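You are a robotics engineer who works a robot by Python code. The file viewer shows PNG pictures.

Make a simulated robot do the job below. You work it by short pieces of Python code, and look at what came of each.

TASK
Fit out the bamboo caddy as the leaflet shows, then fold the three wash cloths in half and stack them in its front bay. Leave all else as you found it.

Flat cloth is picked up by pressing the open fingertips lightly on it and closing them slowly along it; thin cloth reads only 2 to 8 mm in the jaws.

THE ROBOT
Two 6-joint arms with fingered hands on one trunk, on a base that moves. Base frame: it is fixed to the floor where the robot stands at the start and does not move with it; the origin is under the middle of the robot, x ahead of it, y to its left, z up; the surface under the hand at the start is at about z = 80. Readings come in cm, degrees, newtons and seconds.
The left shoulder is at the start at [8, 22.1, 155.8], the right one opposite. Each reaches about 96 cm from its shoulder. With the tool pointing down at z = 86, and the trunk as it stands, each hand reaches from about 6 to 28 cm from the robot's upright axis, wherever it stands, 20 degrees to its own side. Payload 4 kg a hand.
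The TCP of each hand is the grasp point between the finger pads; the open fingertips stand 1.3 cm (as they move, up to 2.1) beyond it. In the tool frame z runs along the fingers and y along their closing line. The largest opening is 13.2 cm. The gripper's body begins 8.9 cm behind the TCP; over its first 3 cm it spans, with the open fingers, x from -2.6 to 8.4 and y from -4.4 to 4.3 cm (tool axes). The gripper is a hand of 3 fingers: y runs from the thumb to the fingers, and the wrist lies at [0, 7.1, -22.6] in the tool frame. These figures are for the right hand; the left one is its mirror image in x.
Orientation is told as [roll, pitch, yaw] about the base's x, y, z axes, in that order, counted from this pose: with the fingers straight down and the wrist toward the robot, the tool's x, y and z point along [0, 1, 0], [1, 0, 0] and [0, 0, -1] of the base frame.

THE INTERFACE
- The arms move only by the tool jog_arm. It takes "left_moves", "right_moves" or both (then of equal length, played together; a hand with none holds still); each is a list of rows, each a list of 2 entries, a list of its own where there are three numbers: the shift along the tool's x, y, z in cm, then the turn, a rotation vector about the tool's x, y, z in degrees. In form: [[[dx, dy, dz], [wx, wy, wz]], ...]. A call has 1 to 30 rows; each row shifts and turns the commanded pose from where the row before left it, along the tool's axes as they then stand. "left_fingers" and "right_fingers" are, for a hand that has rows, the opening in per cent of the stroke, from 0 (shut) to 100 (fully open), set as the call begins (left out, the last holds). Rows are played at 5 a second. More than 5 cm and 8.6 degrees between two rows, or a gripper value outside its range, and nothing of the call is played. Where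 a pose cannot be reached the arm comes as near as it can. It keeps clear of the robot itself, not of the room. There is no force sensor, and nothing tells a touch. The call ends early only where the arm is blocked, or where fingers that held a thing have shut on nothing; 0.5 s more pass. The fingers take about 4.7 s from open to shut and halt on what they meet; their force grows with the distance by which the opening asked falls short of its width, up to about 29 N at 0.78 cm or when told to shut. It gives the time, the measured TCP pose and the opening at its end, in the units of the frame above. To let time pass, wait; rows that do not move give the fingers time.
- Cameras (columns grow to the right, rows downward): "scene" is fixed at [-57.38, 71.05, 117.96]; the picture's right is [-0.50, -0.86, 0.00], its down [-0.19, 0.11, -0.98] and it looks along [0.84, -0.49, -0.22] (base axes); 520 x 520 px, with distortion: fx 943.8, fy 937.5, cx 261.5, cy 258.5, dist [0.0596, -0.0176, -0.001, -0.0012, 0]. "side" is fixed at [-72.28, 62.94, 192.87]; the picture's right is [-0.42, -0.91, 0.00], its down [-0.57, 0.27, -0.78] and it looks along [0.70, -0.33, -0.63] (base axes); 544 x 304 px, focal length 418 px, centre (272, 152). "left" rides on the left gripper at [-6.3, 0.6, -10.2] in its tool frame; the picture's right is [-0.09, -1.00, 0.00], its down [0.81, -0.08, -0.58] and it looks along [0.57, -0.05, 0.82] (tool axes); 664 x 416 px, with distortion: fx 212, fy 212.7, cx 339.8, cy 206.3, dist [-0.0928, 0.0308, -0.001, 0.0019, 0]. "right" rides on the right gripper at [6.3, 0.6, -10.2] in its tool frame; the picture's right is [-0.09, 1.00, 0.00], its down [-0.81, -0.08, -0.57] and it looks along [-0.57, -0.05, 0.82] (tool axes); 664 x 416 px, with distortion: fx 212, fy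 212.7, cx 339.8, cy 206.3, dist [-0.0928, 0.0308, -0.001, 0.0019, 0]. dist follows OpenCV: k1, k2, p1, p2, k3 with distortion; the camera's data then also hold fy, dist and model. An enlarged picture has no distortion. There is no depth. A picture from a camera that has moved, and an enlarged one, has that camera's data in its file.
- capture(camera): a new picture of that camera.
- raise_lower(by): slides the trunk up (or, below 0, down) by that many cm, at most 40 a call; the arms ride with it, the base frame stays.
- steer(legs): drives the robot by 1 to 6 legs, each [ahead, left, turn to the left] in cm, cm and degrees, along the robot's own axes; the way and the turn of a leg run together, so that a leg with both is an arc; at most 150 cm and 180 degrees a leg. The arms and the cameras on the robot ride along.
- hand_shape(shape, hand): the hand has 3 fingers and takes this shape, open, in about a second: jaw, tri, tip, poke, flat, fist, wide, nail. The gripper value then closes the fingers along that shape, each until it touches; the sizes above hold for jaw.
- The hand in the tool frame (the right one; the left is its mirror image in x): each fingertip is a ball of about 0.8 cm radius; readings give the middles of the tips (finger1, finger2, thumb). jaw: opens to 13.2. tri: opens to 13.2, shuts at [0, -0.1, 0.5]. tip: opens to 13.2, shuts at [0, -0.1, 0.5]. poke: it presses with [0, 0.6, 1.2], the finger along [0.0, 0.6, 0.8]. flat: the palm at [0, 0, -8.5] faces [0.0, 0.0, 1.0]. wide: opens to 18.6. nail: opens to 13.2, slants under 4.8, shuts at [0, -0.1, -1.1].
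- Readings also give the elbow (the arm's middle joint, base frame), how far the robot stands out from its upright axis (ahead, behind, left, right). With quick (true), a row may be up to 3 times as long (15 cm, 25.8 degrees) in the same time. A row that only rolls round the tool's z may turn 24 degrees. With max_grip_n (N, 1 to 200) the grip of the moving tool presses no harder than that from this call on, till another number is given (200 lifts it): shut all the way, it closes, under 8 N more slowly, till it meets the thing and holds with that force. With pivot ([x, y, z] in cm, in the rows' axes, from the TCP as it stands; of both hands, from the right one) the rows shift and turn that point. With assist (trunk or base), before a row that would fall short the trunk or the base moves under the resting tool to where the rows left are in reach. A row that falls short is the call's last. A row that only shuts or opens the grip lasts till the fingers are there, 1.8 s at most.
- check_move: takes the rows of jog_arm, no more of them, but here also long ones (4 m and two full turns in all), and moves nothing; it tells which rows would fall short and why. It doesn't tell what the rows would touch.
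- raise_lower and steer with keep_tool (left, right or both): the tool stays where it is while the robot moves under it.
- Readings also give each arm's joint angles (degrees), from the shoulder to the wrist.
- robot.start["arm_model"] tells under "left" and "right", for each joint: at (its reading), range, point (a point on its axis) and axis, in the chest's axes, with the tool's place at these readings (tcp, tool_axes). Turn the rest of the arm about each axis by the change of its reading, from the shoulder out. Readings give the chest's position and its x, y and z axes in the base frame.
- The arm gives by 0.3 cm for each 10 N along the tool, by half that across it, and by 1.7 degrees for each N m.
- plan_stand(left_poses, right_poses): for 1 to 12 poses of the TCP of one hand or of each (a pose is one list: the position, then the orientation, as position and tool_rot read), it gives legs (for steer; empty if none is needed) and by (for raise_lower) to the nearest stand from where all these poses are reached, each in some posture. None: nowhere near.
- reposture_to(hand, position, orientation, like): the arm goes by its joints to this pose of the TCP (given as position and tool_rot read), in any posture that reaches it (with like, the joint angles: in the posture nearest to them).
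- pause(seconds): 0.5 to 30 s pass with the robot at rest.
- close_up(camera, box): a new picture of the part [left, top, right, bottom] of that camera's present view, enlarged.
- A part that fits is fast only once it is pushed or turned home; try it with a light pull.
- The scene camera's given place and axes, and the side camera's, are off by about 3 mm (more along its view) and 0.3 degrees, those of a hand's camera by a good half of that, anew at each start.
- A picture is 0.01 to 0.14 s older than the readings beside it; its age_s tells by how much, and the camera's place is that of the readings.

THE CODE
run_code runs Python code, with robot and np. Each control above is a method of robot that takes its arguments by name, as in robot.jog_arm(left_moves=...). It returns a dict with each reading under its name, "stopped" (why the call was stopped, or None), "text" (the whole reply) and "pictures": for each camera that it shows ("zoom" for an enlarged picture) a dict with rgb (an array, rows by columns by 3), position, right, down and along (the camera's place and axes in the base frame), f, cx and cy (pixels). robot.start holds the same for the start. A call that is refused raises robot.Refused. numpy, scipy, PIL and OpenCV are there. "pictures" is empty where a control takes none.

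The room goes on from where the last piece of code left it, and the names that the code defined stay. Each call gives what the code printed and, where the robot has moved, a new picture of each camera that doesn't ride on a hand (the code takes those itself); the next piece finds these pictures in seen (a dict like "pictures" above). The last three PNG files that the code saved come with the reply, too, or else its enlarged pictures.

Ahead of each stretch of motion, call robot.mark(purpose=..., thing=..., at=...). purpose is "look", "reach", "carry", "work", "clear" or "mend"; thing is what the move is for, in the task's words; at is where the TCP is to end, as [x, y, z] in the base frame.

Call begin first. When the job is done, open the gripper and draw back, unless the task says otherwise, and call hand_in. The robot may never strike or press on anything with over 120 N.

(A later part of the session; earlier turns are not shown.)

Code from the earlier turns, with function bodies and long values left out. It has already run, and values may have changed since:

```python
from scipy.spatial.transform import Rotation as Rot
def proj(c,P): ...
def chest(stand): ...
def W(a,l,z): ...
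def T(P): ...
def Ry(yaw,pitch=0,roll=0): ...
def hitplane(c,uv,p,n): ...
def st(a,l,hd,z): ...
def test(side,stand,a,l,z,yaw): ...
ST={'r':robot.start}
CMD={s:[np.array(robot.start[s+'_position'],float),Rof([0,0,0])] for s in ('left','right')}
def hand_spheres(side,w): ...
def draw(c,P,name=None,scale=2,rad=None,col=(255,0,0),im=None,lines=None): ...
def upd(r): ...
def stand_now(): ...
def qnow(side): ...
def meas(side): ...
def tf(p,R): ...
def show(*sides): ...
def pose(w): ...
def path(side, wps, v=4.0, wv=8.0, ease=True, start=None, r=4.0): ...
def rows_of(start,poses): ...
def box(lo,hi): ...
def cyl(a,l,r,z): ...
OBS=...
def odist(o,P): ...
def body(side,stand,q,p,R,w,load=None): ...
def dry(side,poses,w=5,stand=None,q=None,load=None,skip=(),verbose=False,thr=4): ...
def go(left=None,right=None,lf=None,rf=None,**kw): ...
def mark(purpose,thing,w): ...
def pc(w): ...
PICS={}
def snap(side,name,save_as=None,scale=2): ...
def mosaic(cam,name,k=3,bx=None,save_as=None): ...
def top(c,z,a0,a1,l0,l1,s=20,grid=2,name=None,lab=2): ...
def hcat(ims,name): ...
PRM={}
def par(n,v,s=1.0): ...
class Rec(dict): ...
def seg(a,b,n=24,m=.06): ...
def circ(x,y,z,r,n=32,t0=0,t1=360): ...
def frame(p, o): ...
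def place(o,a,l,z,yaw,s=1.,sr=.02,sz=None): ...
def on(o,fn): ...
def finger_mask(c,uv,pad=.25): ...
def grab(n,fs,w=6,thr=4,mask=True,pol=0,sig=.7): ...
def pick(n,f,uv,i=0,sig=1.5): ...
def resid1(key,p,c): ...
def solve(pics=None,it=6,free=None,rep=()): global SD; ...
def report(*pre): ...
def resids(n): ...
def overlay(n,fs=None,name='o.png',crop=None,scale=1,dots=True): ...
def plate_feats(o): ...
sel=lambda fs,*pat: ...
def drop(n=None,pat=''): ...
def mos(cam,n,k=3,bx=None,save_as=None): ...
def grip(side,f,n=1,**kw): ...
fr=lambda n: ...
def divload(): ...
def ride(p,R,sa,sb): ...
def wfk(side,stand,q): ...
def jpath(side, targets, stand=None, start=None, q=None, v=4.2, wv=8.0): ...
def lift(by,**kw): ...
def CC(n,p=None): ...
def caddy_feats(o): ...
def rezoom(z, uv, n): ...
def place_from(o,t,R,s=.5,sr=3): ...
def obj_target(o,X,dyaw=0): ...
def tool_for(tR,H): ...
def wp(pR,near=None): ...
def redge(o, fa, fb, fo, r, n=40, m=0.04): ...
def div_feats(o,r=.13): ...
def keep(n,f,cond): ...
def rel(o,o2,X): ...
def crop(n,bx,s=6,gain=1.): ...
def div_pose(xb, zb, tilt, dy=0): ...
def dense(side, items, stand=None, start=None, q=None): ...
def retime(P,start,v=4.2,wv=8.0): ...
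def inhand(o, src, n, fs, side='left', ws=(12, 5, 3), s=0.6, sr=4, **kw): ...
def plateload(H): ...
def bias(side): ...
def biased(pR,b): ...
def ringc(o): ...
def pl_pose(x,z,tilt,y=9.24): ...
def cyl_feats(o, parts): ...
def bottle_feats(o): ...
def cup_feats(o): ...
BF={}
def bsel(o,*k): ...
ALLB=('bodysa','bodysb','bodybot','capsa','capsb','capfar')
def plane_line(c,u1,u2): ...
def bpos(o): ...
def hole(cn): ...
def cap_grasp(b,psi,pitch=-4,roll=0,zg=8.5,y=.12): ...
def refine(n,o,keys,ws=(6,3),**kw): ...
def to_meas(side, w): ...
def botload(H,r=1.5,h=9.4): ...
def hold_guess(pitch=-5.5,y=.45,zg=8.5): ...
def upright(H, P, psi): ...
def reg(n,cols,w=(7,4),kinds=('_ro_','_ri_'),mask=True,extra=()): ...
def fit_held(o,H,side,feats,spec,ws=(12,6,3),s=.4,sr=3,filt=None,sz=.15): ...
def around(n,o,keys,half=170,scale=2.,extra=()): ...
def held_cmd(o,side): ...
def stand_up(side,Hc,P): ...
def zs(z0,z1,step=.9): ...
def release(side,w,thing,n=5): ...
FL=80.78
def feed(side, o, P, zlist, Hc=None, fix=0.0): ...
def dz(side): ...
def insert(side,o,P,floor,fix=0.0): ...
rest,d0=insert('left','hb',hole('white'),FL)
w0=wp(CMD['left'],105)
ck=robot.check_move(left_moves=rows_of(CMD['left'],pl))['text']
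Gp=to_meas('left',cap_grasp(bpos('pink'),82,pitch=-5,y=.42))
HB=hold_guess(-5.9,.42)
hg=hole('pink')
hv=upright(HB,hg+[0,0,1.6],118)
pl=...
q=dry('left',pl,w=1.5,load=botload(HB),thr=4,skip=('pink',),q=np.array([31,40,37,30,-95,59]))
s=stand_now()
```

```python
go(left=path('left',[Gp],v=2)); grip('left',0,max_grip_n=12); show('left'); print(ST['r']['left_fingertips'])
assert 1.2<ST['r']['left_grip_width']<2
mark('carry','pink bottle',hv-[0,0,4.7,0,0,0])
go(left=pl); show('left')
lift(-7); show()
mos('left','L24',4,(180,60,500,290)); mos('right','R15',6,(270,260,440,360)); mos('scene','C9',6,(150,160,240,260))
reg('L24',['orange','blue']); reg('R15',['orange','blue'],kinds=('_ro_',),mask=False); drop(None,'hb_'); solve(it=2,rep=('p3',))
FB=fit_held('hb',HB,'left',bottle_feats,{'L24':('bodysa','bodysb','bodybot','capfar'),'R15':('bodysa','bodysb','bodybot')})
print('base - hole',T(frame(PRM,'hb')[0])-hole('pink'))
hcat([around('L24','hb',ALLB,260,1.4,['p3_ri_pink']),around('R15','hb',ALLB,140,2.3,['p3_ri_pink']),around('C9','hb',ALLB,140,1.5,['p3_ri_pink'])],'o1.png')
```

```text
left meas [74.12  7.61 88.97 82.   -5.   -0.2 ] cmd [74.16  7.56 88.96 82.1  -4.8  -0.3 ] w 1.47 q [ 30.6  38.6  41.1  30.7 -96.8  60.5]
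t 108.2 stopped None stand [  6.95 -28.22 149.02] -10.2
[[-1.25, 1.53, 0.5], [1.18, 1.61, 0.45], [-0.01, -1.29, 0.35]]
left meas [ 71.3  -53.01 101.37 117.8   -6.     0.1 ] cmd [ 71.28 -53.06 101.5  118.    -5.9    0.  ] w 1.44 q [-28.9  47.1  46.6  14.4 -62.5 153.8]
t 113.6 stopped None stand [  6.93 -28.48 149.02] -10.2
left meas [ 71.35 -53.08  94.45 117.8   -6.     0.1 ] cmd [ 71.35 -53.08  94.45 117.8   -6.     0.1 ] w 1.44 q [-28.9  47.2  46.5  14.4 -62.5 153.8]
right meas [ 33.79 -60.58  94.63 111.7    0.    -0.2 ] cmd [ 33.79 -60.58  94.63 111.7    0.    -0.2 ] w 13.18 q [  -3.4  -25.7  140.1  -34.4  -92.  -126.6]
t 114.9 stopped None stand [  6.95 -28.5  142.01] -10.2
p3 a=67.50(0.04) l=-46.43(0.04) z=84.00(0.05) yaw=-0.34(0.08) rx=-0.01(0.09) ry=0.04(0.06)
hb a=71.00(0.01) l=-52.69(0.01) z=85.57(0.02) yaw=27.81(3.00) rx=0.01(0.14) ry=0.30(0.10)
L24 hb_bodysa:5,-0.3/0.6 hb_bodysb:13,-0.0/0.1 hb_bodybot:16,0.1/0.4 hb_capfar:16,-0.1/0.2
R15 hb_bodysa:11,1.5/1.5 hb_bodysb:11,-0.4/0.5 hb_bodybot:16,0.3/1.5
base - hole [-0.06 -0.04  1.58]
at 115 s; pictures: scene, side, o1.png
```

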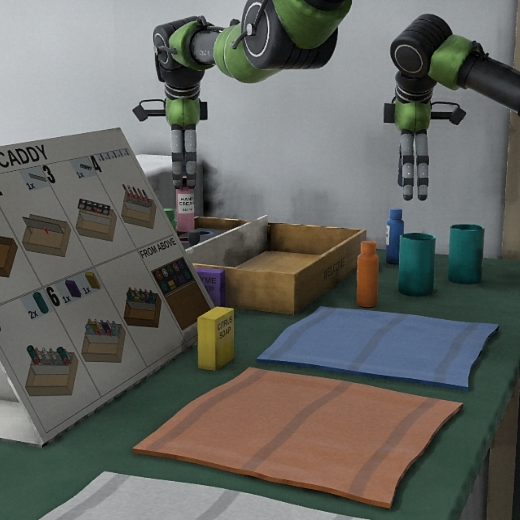

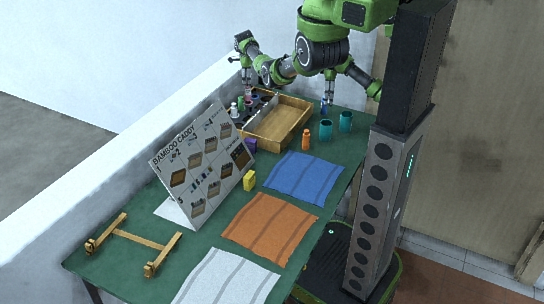

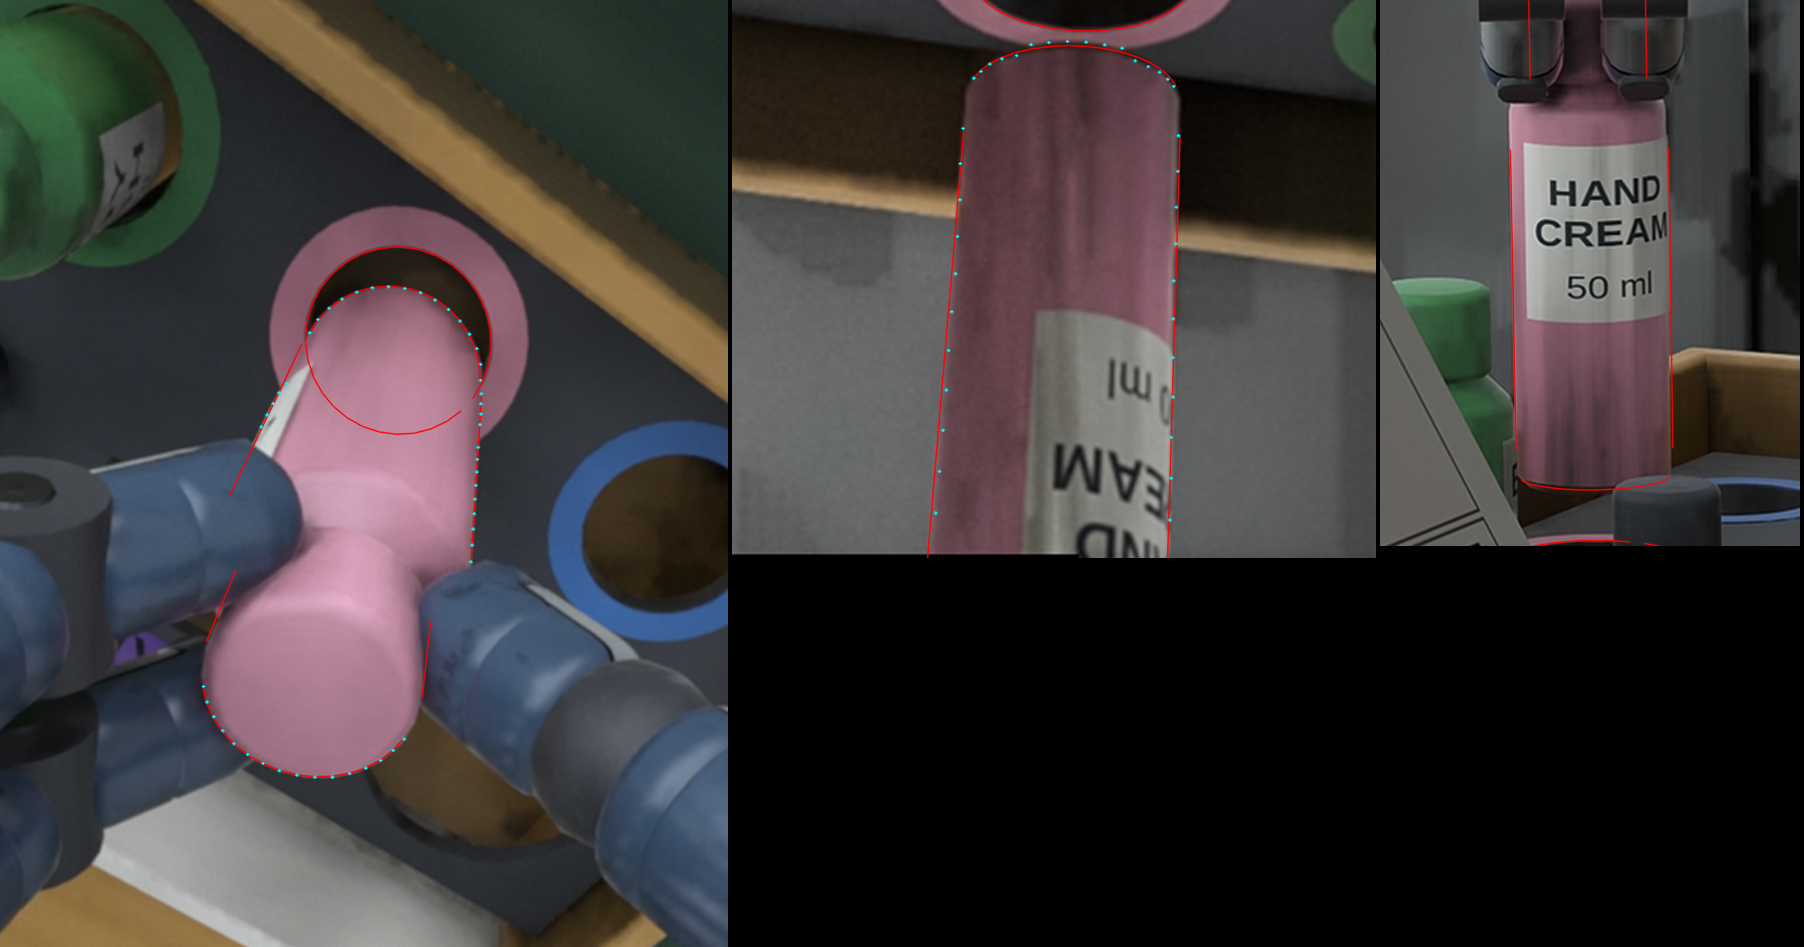

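```python
rest,d0=insert('left','hb',hole('pink'),FL)
ok=abs(dz('left')-d0)<.15
mos('left','L25',4,(260,90,420,270))
if ok:
    go(left=rest); print('load at floor',dz('left')-d0); release('left',3.5,'pink bottle',4); show('left')
mos('right','R16',6,(270,260,440,360)); hcat([PICS['R16']['rgb'],PICS['L25']['rgb']],'o1.png')
hg=hole('pink'); OBS['pink']=cyl(hg[0],hg[1],1.5,90.2)
```

```text
load at entry -0.06 w 1.34
load at floor 0.10441573079255306
left meas [ 71.39 -52.96  89.55 117.8   -6.     0.1 ] cmd [ 71.41 -53.02  89.66 117.8   -6.     0.1 ] w 3.55 q [-28.8  49.5  34.   16.2 -52.7 150.5]
t 119.5 stopped None stand [  6.91 -28.48 142.03] -10.2
at 120 s; pictures: scene, side, o1.png
```

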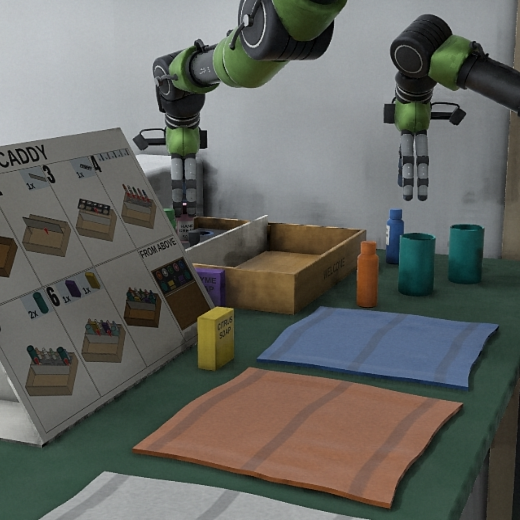

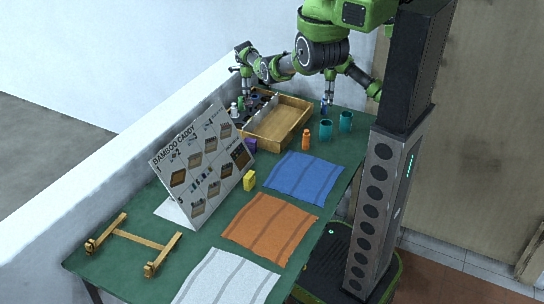

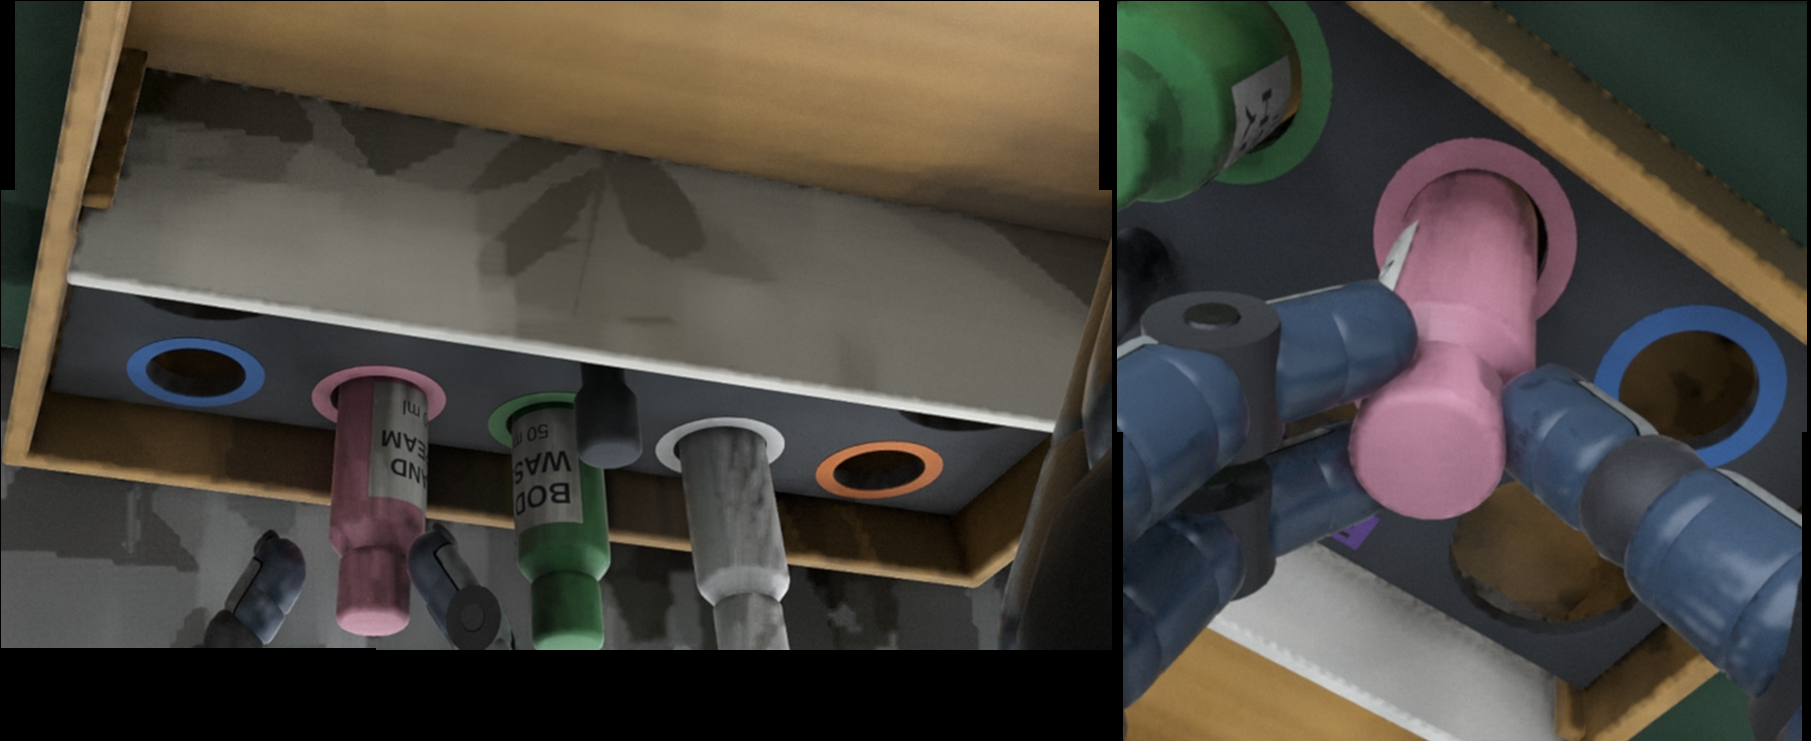

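```python
lift(7); show()
w0=wp(CMD['left'],118); Go=cap_grasp(bpos('orange'),75,pitch=-5,y=.42)
pl=path('left',[(52,-42,98,98,-5),Go+[0,0,6.5,0,0,0]],r=8,v=4)
dry('left',pl,w=3.7,thr=5); dry('left',path('left',[Go],start=pl[-1],v=2),w=3.7,thr=5,q=np.array([-40,-5,115,35,-90,120]))
ck=robot.check_move(left_moves=rows_of(CMD['left'],pl))['text']; print(ck); assert 'every row' in ck
mark('reach','orange bottle',Go)
go(left=pl,lf=pc(3.9)); show('left')
mos('left','L26',3,(150,0,520,300)); overlay('L26',BF['orange'],'o1.png')
```

```text
left meas [ 71.3  -52.91  96.49 117.8   -6.1    0.1 ] cmd [ 71.3  -52.91  96.49 117.8   -6.1    0.1 ] w 3.55 q [-28.8  49.3  34.1  16.2 -52.7 150.5]
right meas [ 33.66 -60.56 101.48 111.7    0.    -0.1 ] cmd [ 33.66 -60.56 101.48 111.7    0.    -0.1 ] w 13.18 q [  -3.5  -25.9  139.8  -34.4  -91.7 -126.4]
t 120.9 stopped None stand [  6.88 -28.48 149.08] -10.2
left n 13 ikerr 0.00 margin (22.0, 5, 0) maxdq 13 qend [-47. -12. 120.  26. -84. 134.] {'pink': (4.8, 0, 23), 'orange': (4.6, 12, 23)}
left n 6 ikerr 0.00 margin (27.9, 2, 0) maxdq 2 qend [-47. -13. 110.  27. -74. 130.] {'orange': (-0.4, 4, 22), 'cup1': (3.5, 5, 17)}
every row is in reach
left fingertips at the last pose, as now bent (base frame): [[50.0, -6.9, 95.2], [47.8, -7.8, 95.2], [50.9, -12.2, 94.8]]
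left meas [ 33.58 -38.11  95.46  75.4   -5.4    0.  ] cmd [ 33.66 -37.94  95.46  75.    -5.     0.  ] w 3.9 q [-47.7 -11.7 119.8  24.6 -83.4 135.8]
t 124.8 stopped None stand [  6.74 -28.37 149.07] -10.2
at 125 s; pictures: scene, side, o1.png
```

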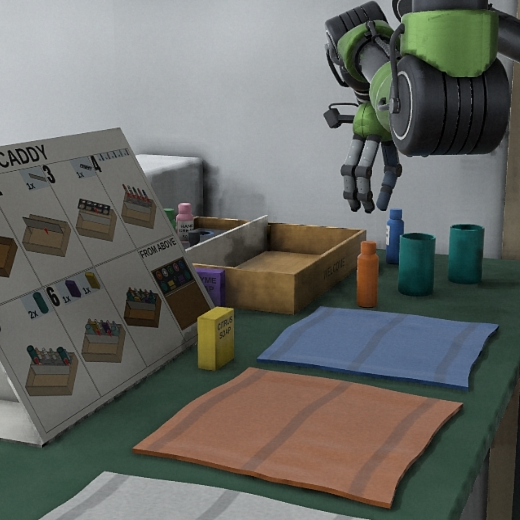

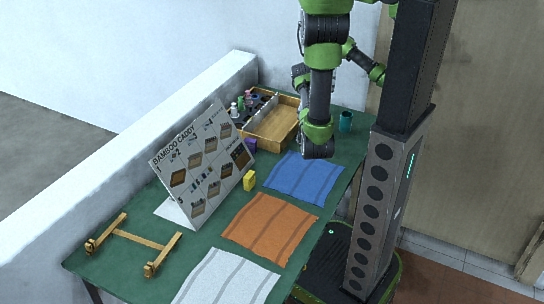

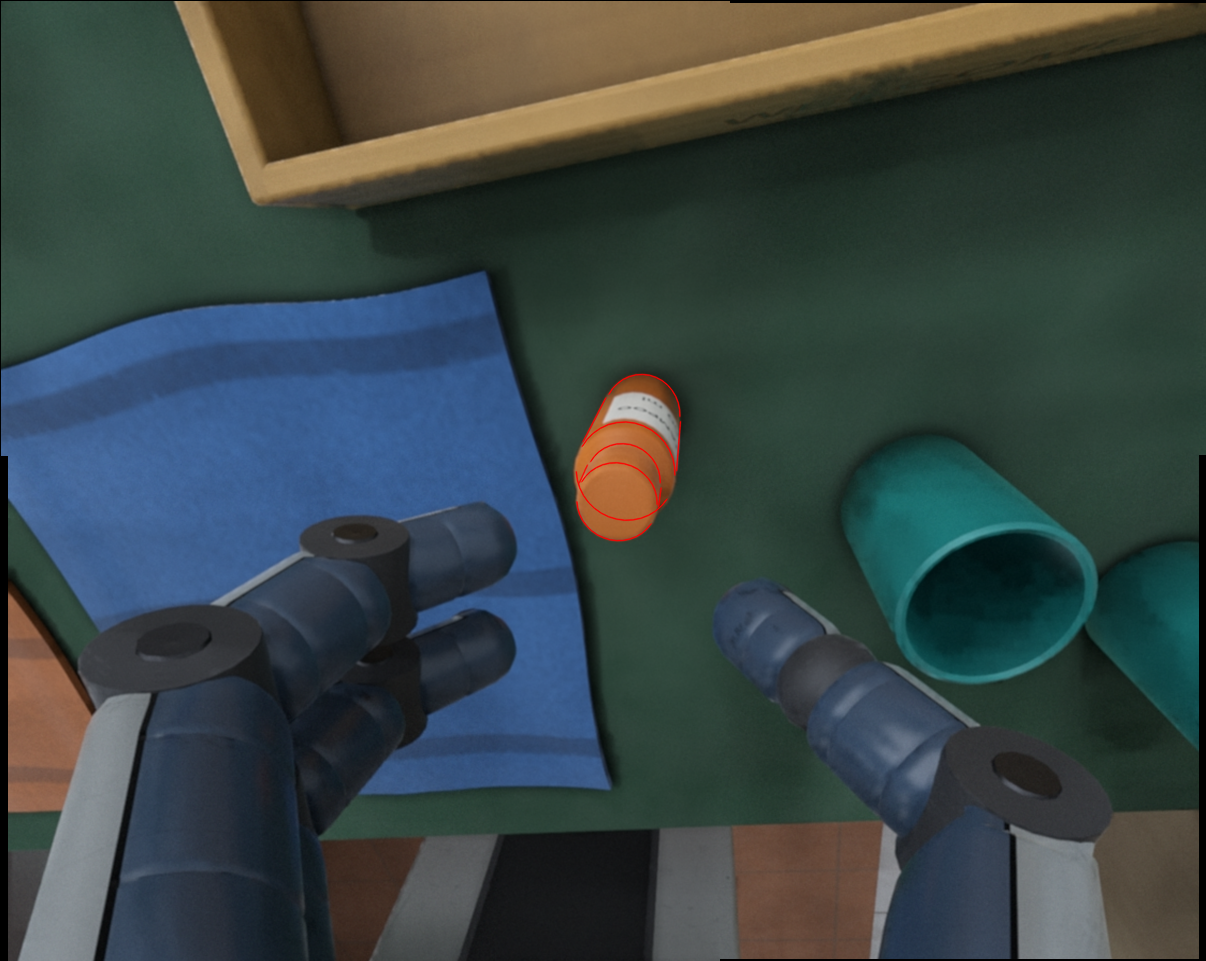

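```python
refine('L26','orange',('bodysa','bodysb','bodybot','capfar')); report('orange')
Go=to_meas('left',cap_grasp(bpos('orange'),75,pitch=-5,y=.42))
HB=hold_guess(-5.9,.42); hg=hole('orange'); hv=upright(HB,hg+[0,0,1.5],103); print(hg,hv)
pl=path('left',[Go+[0,0,9.5,0,0,0],hv+[0,0,4.8,0,0,0],hv],r=[4,2.5],v=3.5,wv=6,start=pose(Go))
dry('left',pl,w=1.5,load=botload(HB),thr=4,skip=('orange',))
dry('left',path('left',[hv-[0,0,4.8,0,0,0]],start=pose(hv),v=1),w=3.6,q=np.array([-12,30,60,30,-70,125]),thr=4,skip=('orange',))
go(left=path('left',[Go],v=2)); grip('left',0,max_grip_n=12); show('left'); print(ST['r']['left_fingertips'])
assert 1.2<ST['r']['left_grip_width']<2
mark('carry','orange bottle',hv-[0,0,4.7,0,0,0])
go(left=pl); show('left')
mos('left','L27',4,(180,60,520,290)); mos('right','R17',6,(280,250,460,345))
reg('L27',['orange'],kinds=('_ro_',),extra=['p3_cupL','p3_slotLh1','c0_oB','c0_oL','c0_bL']); reg('R17',['blue','orange'],kinds=('_ro_',),mask=False,extra=['c0_oR']); drop(None,'hb_')
FB=fit_held('hb',HB,'left',bottle_feats,{'L27':('bodysa','bodysb','bodybot','capfar'),'R17':('bodysa','bodysb','bodybot')})
print('base - hole',T(frame(PRM,'hb')[0])-hole('orange')); report('L27','R17')
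hcat([around('L27','hb',ALLB,260,1.4,['p3_ri_orange','p3_ro_orange','p3_cupL','c0_oB','c0_oL']),around('R17','hb',ALLB,140,2.5,['p3_ri_orange','p3_ro_orange'])],'o1.png')
```

```text
orange a=33.78(0.04) l=-37.50(0.04) z=80.09(0.03) yaw=0.00(3.00) rx=0.00(0.02) ry=-0.00(0.02)
[ 71.17 -34.06  84.01] [ 71.28 -34.51  94.41 103.    -5.9    0.  ]
left n 17 ikerr 0.00 margin (23.0, 4, 7) maxdq 8 qend [-13.  29.  66.  28. -75. 123.] {'table': (0.6, 0, 30), 'cadF': (3.0, 5, 30), 'cadB': (1.1, 16, 30), 'cadL': (3.1, 16, 30), 'white': (3.2, 16, 30), 'divider': (2.3, 10, 30), 'plate': (0.9, 16, 30)}
left n 7 ikerr 0.00 margin (40.1, 4, 0) maxdq 2 qend [-13.  30.  56.  29. -68. 119.] {'parapet': (3.3, 6, 28), 'cadB': (2.5, 6, 23), 'cadL': (3.1, 6, 22), 'white': (0.3, 5, 20)}
left meas [ 33.73 -37.92  88.96  74.9   -4.8   -0.3 ] cmd [ 33.75 -37.78  88.96  74.6   -4.6   -0.  ] w 1.41 q [-47.  -13.3 110.2  26.3 -73.1 129.6]
t 128.5 stopped None stand [  6.73 -28.37 149.07] -10.2
[[-1.17, 1.76, 0.52], [1.22, 1.62, 0.5], [-0.04, -1.24, 0.35]]
left meas [ 71.24 -34.58  94.49 103.3   -6.     0.  ] cmd [ 71.28 -34.51  94.41 103.    -5.9   -0.  ] w 1.28 q [-13.   28.3  67.9  27.6 -76.  124.6]
t 132.5 stopped None stand [  6.9  -28.4  149.07] -10.2
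hb a=70.96(0.01) l=-34.02(0.01) z=85.70(0.02) yaw=13.30(3.00) rx=-0.53(0.15) ry=0.52(0.11)
L27 hb_bodysa:8,-0.3/0.5 hb_bodysb:12,-0.4/0.4 hb_bodybot:16,1.2/1.3 hb_capfar:16,-0.1/0.1
R17 hb_bodysa:7,-1.3/1.3 hb_bodysb:14,-1.8/1.8 hb_bodybot:14,-0.5/1.0
base - hole [-0.22  0.04  1.7 ]
L27 0=-0.01(0.00) 1=0.06(0.00) 2=-0.04(0.00) 3=0.02(0.00) 4=0.05(0.00) 5=-0.11(0.00)
R17 0=0.04(0.00) 1=0.02(0.00) 2=0.07(0.00) 3=-0.01(0.00) 4=0.05(0.00) 5=-0.06(0.00)
at 132 s; pictures: scene, side, o1.png
```

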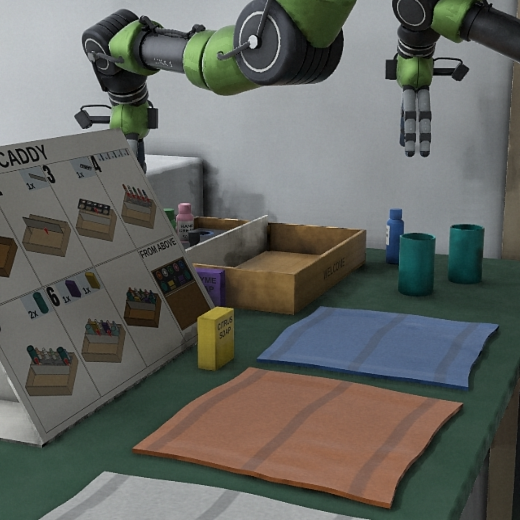

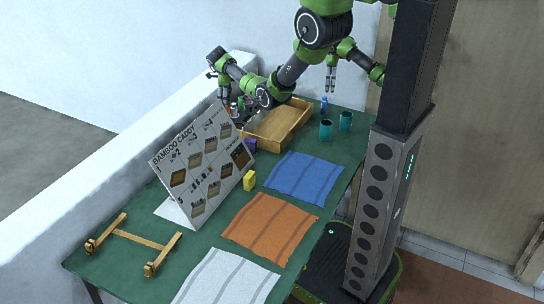

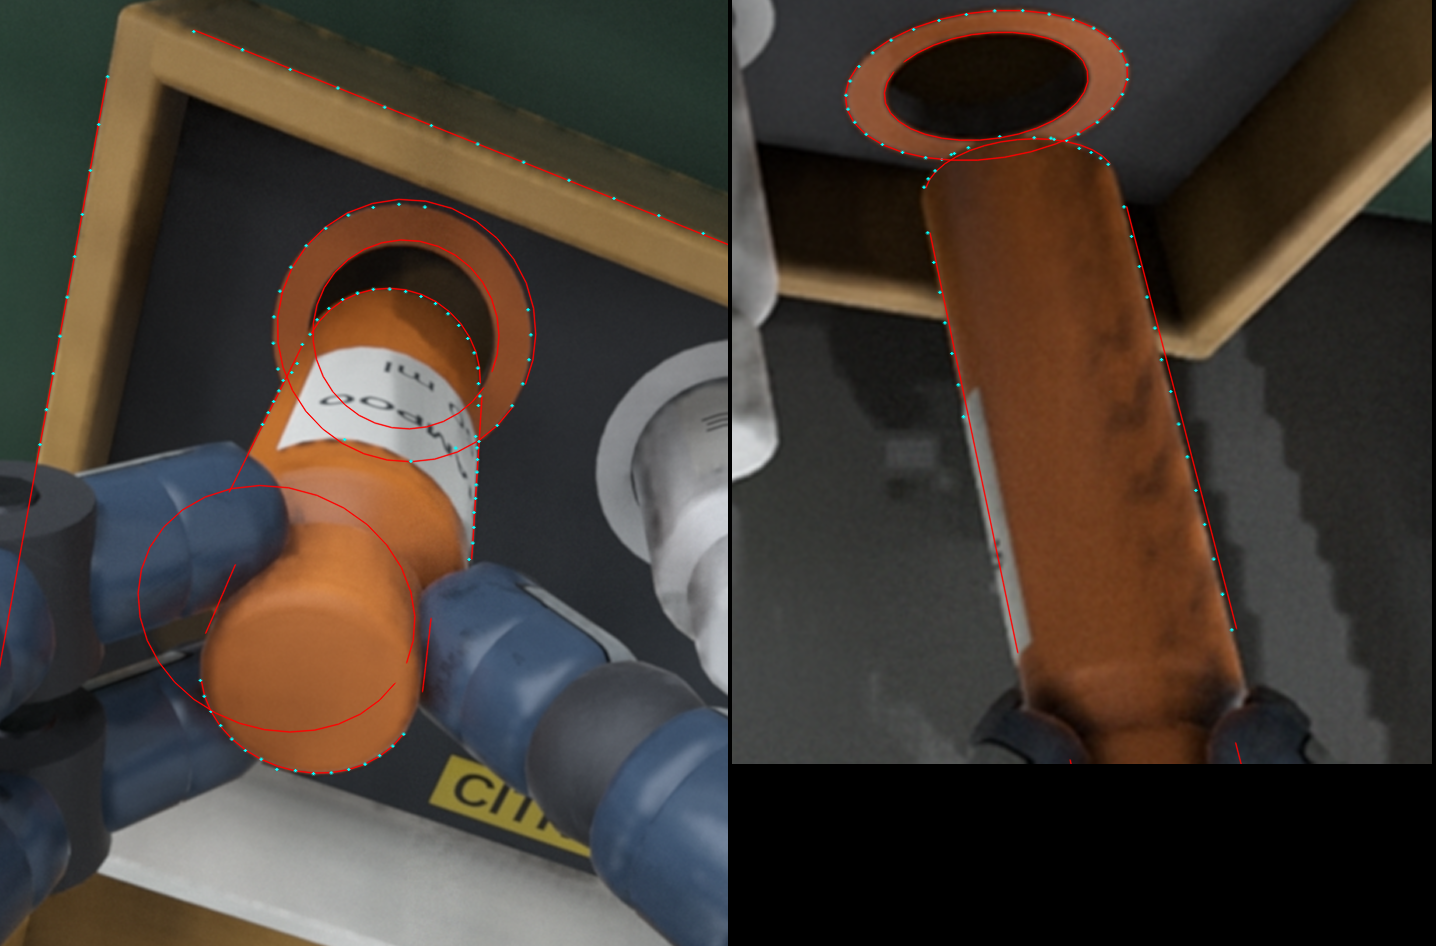

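```python
drop('L27'); drop('R17','c0_')
for w in (6,3):
    grab('L27',['p3_ro_orange','p3_ri_orange','p3_ro_white'],w=w,sig=.6); c=CC('L27'); u0=proj(c,W(*hole('orange')))
    for f in ('p3_ro_orange','p3_ri_orange'): keep('L27',f,lambda u,v:v<u0[1]+5)
    u1=proj(c,W(*hole('white'))); keep('L27','p3_ro_white',lambda u,v:u<u1[0]-10 and v<u1[1]+50)
    solve(['L27','R17'],free=lambda x:x.startswith(('L27.','R17.')),it=3)
FB=fit_held('hb',HB,'left',bottle_feats,{'L27':('bodysa','bodysb','bodybot','capfar'),'R17':('bodysa','bodysb')})
print('base - hole',T(frame(PRM,'hb')[0])-hole('orange')); resids('L27')
rest,d0=insert('left','hb',hole('orange'),FL)
ok=abs(dz('left')-d0)<.15
mos('left','L28',4,(260,90,420,270))
if ok:
    go(left=rest); print('load at floor',dz('left')-d0); release('left',3.4,'orange bottle',4); show('left')
mos('right','R18',6,(270,250,460,345)); hcat([PICS['R18']['rgb'],PICS['L28']['rgb']],'o1.png')
hg=hole('orange'); OBS['orange']=cyl(hg[0],hg[1],1.5,90.2)
```

```text
hb a=71.01(0.01) l=-34.04(0.01) z=85.65(0.02) yaw=13.30(3.00) rx=-0.45(0.15) ry=0.71(0.10)
L27 hb_bodysa:7,0.3/0.3 hb_bodysb:12,1.0/1.1 hb_bodybot:16,-0.5/0.5 hb_capfar:16,0.2/0.3
R17 hb_bodysa:14,0.4/0.4 hb_bodysb:14,1.1/1.1 hb_bodybot:14,0.4/0.4
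base - hole [-0.16  0.02  1.64]
L27 p3_ro_orange:17,0.1/0.1 p3_ri_orange:16,0.1/0.2 p3_ro_white:10,-0.1/0.2 hb_bodysa:7,0.3/0.3 hb_bodysb:12,1.0/1.1 hb_bodybot:16,-0.5/0.5 hb_capfar:16,0.2/0.3
load at entry -0.05 w 1.28
load at floor 0.1175834735739727
left meas [ 71.37 -34.59  89.61 103.4   -6.     0.  ] cmd [ 71.41 -34.5   89.54 103.    -5.9   -0.  ] w 3.42 q [-13.   29.3  58.1  28.9 -68.2 120.2]
t 137.0 stopped None stand [  6.9  -28.4  149.07] -10.2
at 137 s; pictures: scene, side, o1.png
```

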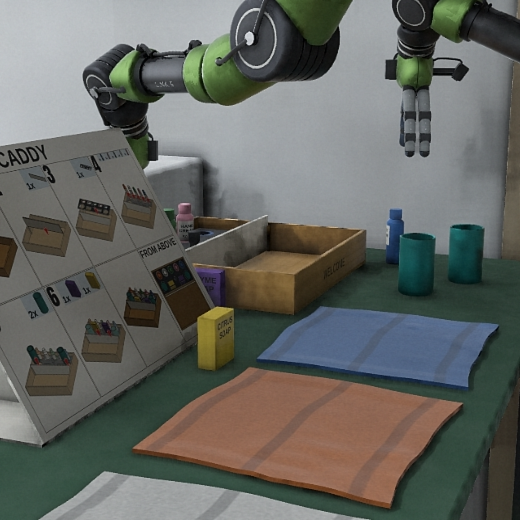

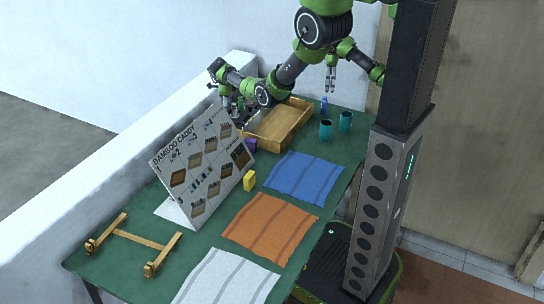

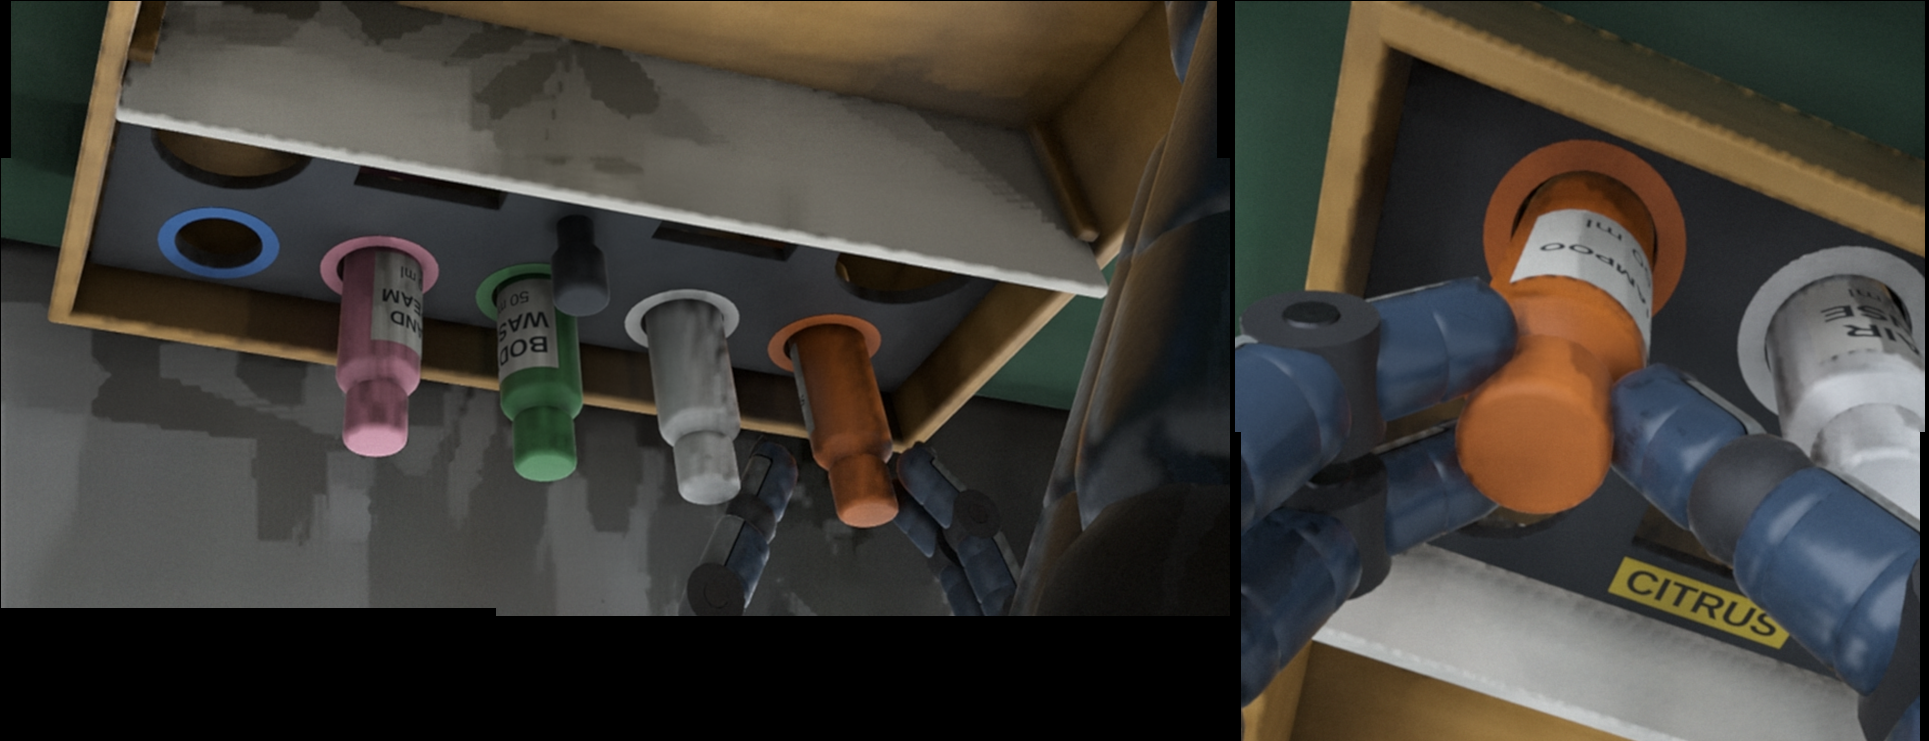

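```python
w0=wp(CMD['left'],103)
P=dense('left',[('L',w0+[0,0,6.5,0,0,0]),('J',[(None,(-12,0,120,5,-108,15)),((45,-10,102,-112,0),(-2,-16,130,-35,-100,-120))])])
pl=retime(P,tuple(CMD['left']),4.5,8.3); dry('left',pl,w=3.4,thr=8)
for i in range(0,len(pl),4): print(i,tf(*pl[i]))
Gb=cap_grasp(bpos('blue'),100,pitch=-5,y=.42)
pr=path('right',[Gb+[0,0,6.5,0,0,0]],v=1.0,wv=2); dry('right',pr,w=10,thr=6); dry('right',path('right',[Gb],start=pr[-1],v=2),w=3.9,thr=6)
ck=robot.check_move(left_moves=rows_of(CMD['left'],pl[1::2]+[pl[-1]]))['text']; print(ck)
```

```text
left n 33 ikerr 0.00 margin (5.7, 4, 32) maxdq 9 qend [  -9.  -17.  134.  -43. -109. -110.] {'parapet': (4.7, 0, 28), 'leaflet': (3.4, 21, 23), 'cadB': (3.8, 0, 23), 'cadL': (4.5, 0, 22), 'white': (1.0, 0, 20), 'orange': (-0.1, 0, 21), 'green': (6.5, 0, 17), 'plate': (5.5, 0, 23)}
0 [ 71.41 -34.5   91.1  103.    -5.9   -0.  ]
4 [ 70.14 -31.9   98.02  85.75  -9.45  -9.61]
8 [ 68.7  -28.49 101.4   60.84 -22.29 -21.1 ]
12 [ 66.68 -26.62 104.5   33.54 -38.75 -23.04]
16 [ 63.53 -26.22 105.98  -4.96 -50.81  -9.59]
20 [ 59.39 -24.94 105.66 -52.28 -47.66  15.45]
24 [ 54.29 -20.97 103.88 -83.13 -28.88  22.97]
28 [  48.38  -14.29  102.15 -102.42   -8.24   11.56]
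32 [  45.  -10.  102. -112.    0.    0.]
right n 12 ikerr 0.00 margin (8.3, 2, 0) maxdq 2 qend [  11.  -16.  123.  -29.  -88. -125.] {'wall': (5.7, 11, 17)}
right n 6 ikerr 0.00 margin (24.7, 2, 0) maxdq 3 qend [  11.  -17.  113.  -30.  -78. -120.] {'cadF': (3.9, 5, 22), 'cadR': (3.9, 5, 22), 'blue': (-0.2, 5, 21)}
every row is in reach
left fingertips at the last pose, as now bent (base frame): [[41.3, 16.5, 101.5], [43.6, 17.1, 101.5], [41.1, 21.7, 101.6]]
at 137 s; pictures: scene, side
```

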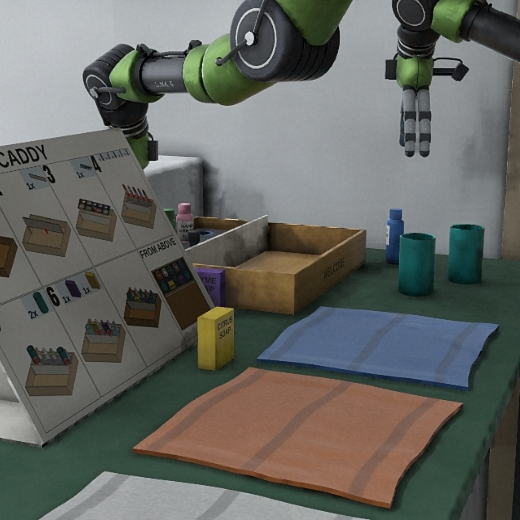

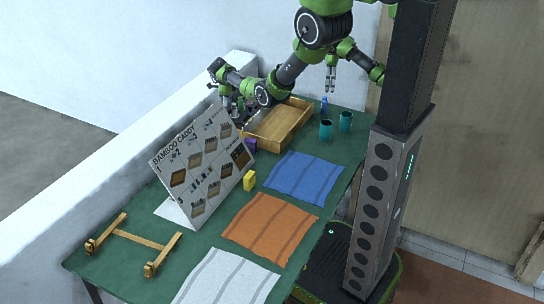

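```python
mark('reach','blue bottle',Gb)
pr=path('right',[Gb+[0,0,6.5,0,0,0]],v=.6,wv=2)
go(left=pl[:30],right=pr,rf=pc(3.9)); show()
mos('right','R19',3,(150,0,520,300))
for w in (8,4): grab('R19',bsel('blue','bodysa','bodysb','bodybot','capfar'),w=w,thr=1.5,sig=1); grab('R19',['c0_oF','c0_bF','c0_oR'],w=w,thr=1.5,sig=1.5); solve(it=2)
report('blue','right','R19')
c=CC('R19'); p,R=c['tool']; tips=np.array(ST['r']['right_fingertips'])@R.T+p
im=overlay('R19',None,None); draw(c,tips,'o1.png',scale=1,rad=[.8,.8,.9],im=im); print(ST['r']['right_fingertips'])
```

```text
left meas [  47.41  -13.37  102.08 -104.5    -5.7     8.9 ] cmd [  47.53  -13.22  102.04 -104.86   -5.85    8.91] w 3.42 q [ -10.6  -15.5  134.2  -37.7 -110.1  -96.1]
right meas [ 37.34 -66.31  95.6  100.    -5.1    0.  ] cmd [ 37.19 -66.47  95.46 100.    -5.     0.  ] w 3.94 q [  11.   -16.   123.6  -29.3  -88.  -125.4]
t 144.5 stopped None stand [  6.79 -28.34 149.07] -10.2
blue a=37.11(0.05) l=-66.01(0.05) z=80.05(0.04) yaw=0.00(3.00) rx=-0.00(0.02) ry=-0.00(0.02)
right 0=-0.03(0.06) 1=-0.26(0.05) 2=-0.09(0.06) 3=0.08(0.06) 4=0.17(0.06) 5=-0.16(0.05)
R19 0=-0.01(0.04) 1=0.00(0.04) 2=-0.02(0.05) 3=0.02(0.08) 4=0.02(0.08) 5=0.01(0.07)
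[[1.2, 2.74, 0.51], [-1.17, 2.69, 0.52], [-0.06, -2.79, 0.38]]
at 144 s; pictures: scene, side, o1.png
```

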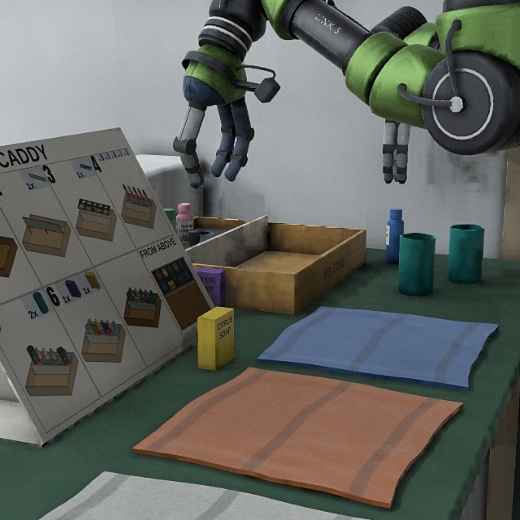

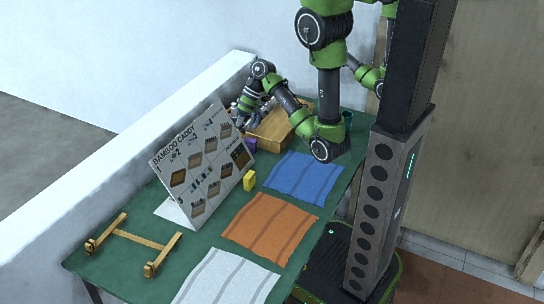

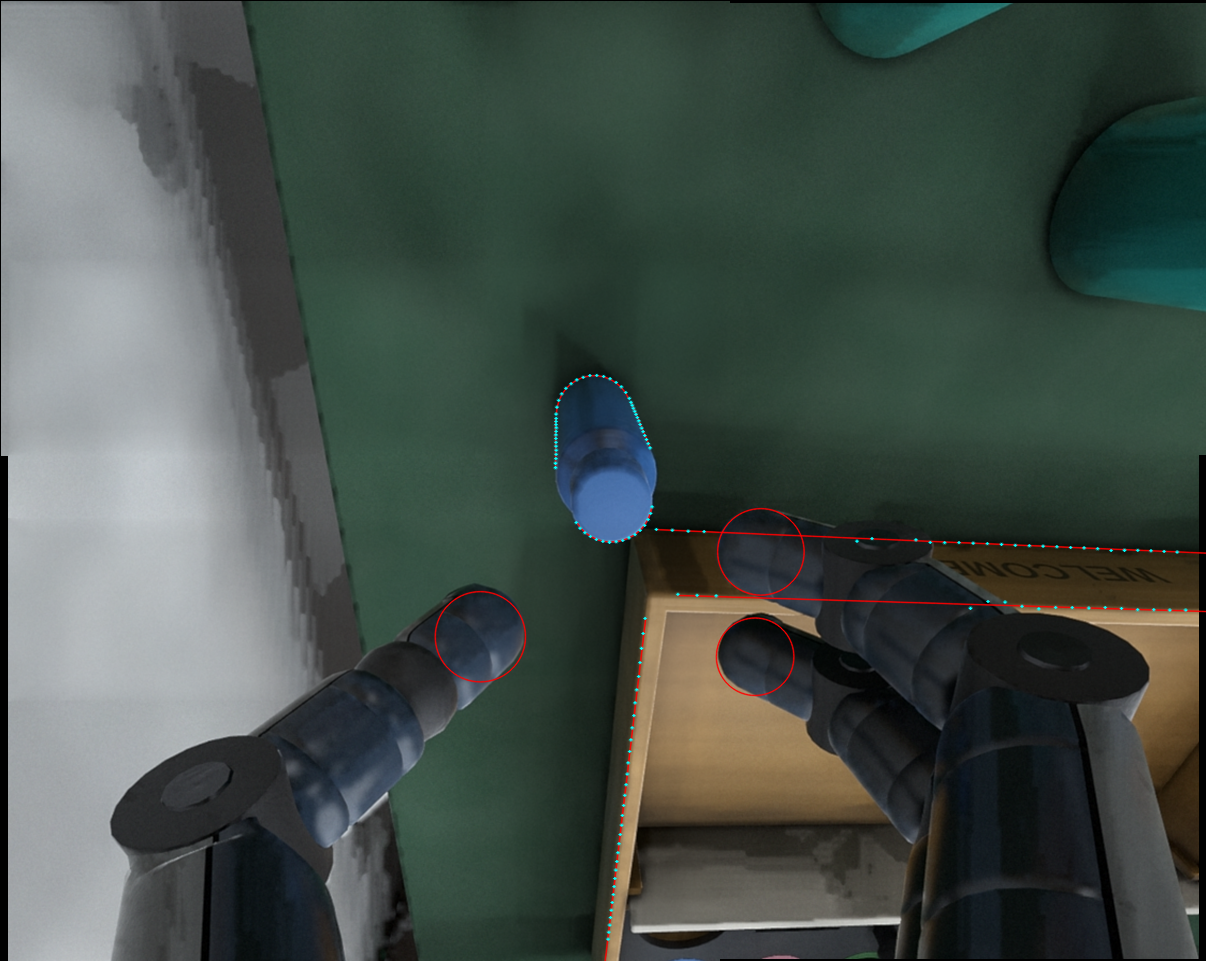

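```python
Gb=to_meas('right',cap_grasp(bpos('blue'),100,pitch=-5,y=.42))
hg=hole('blue'); hv=upright(HB,hg+[0,0,1.5],105); print(hg,hv)
pr=path('right',[Gb+[0,0,9.5,0,0,0],hv+[0,0,4.8,0,0,0],hv],r=[4,2.5],v=3.5,wv=6,start=pose(Gb))
q=dry('right',pr,w=1.5,load=botload(HB),thr=4,skip=('blue',))
dry('right',path('right',[hv-[0,0,4.8,0,0,0]],start=pose(hv),v=1),w=3.6,q=q,thr=4,skip=('blue',))
go(right=path('right',[Gb],v=2),left=pl[30:]); grip('right',0,max_grip_n=12); show('right'); print(ST['r']['right_fingertips'])
assert 1.2<ST['r']['right_grip_width']<2
mark('carry','blue bottle',hv-[0,0,4.7,0,0,0])
go(right=pr); show()
mos('right','R20',4,(180,60,520,290),'m1.png'); mos('scene','C10',6,(150,160,240,260))
reg('R20',['blue'],kinds=('_ro_',),extra=['p3_cupR','p3_slotRh0','p3_slotRv1','p3_labRh0','p3_labRh1','p3_labRv1']); drop(None,'hb_')
FB=fit_held('hb',HB,'right',bottle_feats,{'R20':('bodysa','bodysb','bodybot','capfar'),'C10':('bodysa','bodysb','bodybot')})
print('base - hole',T(frame(PRM,'hb')[0])-hole('blue')); report('R20')
hcat([around('R20','hb',ALLB,330,1.1,['p3_ri_blue','p3_ro_blue','p3_cupR']),around('C10','hb',ALLB,170,1.8,['p3_ri_blue','p3_ro_blue'])],'o1.png')
```

```text
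[ 71.03 -58.84  83.98] [ 71.15 -59.28  94.39 105.    -5.9    0.  ]
right n 16 ikerr 0.00 margin (18.2, 4, 7) maxdq 10 qend [  -7.   36.   55.  -33.  -81. -106.] {'table': (0.5, 0, 30), 'cadF': (3.0, 4, 30), 'cadB': (1.2, 15, 30), 'cadR': (2.9, 15, 30), 'pink': (3.2, 15, 30), 'divider': (2.2, 9, 30), 'plate': (0.8, 15, 30)}
right n 7 ikerr 0.00 margin (34.9, 4, 0) maxdq 3 qend [  -7.   38.   43.  -34.  -72. -100.] {'cadB': (2.5, 6, 23), 'cadR': (2.3, 6, 23), 'pink': (1.1, 6, 19)}
right meas [ 37.14 -66.42  88.97 100.    -5.1    0.  ] cmd [ 37.05 -66.62  88.82 100.    -4.9    0.  ] w 1.5 q [  11.4  -17.2  113.5  -29.9  -78.  -120. ]
t 148.4 stopped None stand [  6.77 -28.34 149.07] -10.2
[[1.2, 1.25, 0.49], [-1.22, 1.44, 0.44], [0.09, -1.64, 0.33]]
left meas [  44.94  -10.18  102.03 -111.6    -0.2     0.1 ] cmd [  45.  -10.  102. -112.    0.    0.] w 3.42 q [ -10.1  -17.1  134.8  -43.  -110.  -109.4]
right meas [ 71.31 -59.06  94.6  104.9   -5.8   -0.1 ] cmd [ 71.15 -59.28  94.39 105.    -5.9    0.  ] w 1.44 q [  -7.4   34.6   57.6  -32.7  -81.8 -105.9]
t 152.2 stopped None stand [  6.98 -28.33 149.07] -10.2
hb a=71.05(0.01) l=-58.81(0.01) z=85.80(0.01) yaw=14.89(3.00) rx=-1.29(0.14) ry=1.07(0.12)
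R20 hb_bodysa:14,0.7/0.7 hb_bodysb:10,-0.6/0.6 hb_bodybot:16,-1.0/1.0 hb_capfar:16,0.4/0.4
C10 hb_bodysa:14,0.2/0.2 hb_bodysb:14,0.6/0.6 hb_bodybot:15,0.6/0.6
base - hole [0.03 0.03 1.82]
R20 0=-0.04(0.00) 1=0.09(0.00) 2=-0.16(0.00) 3=-0.03(0.00) 4=-0.05(0.00) 5=0.10(0.00)
at 152 s; pictures: scene, side, m1.png, o1.png
```

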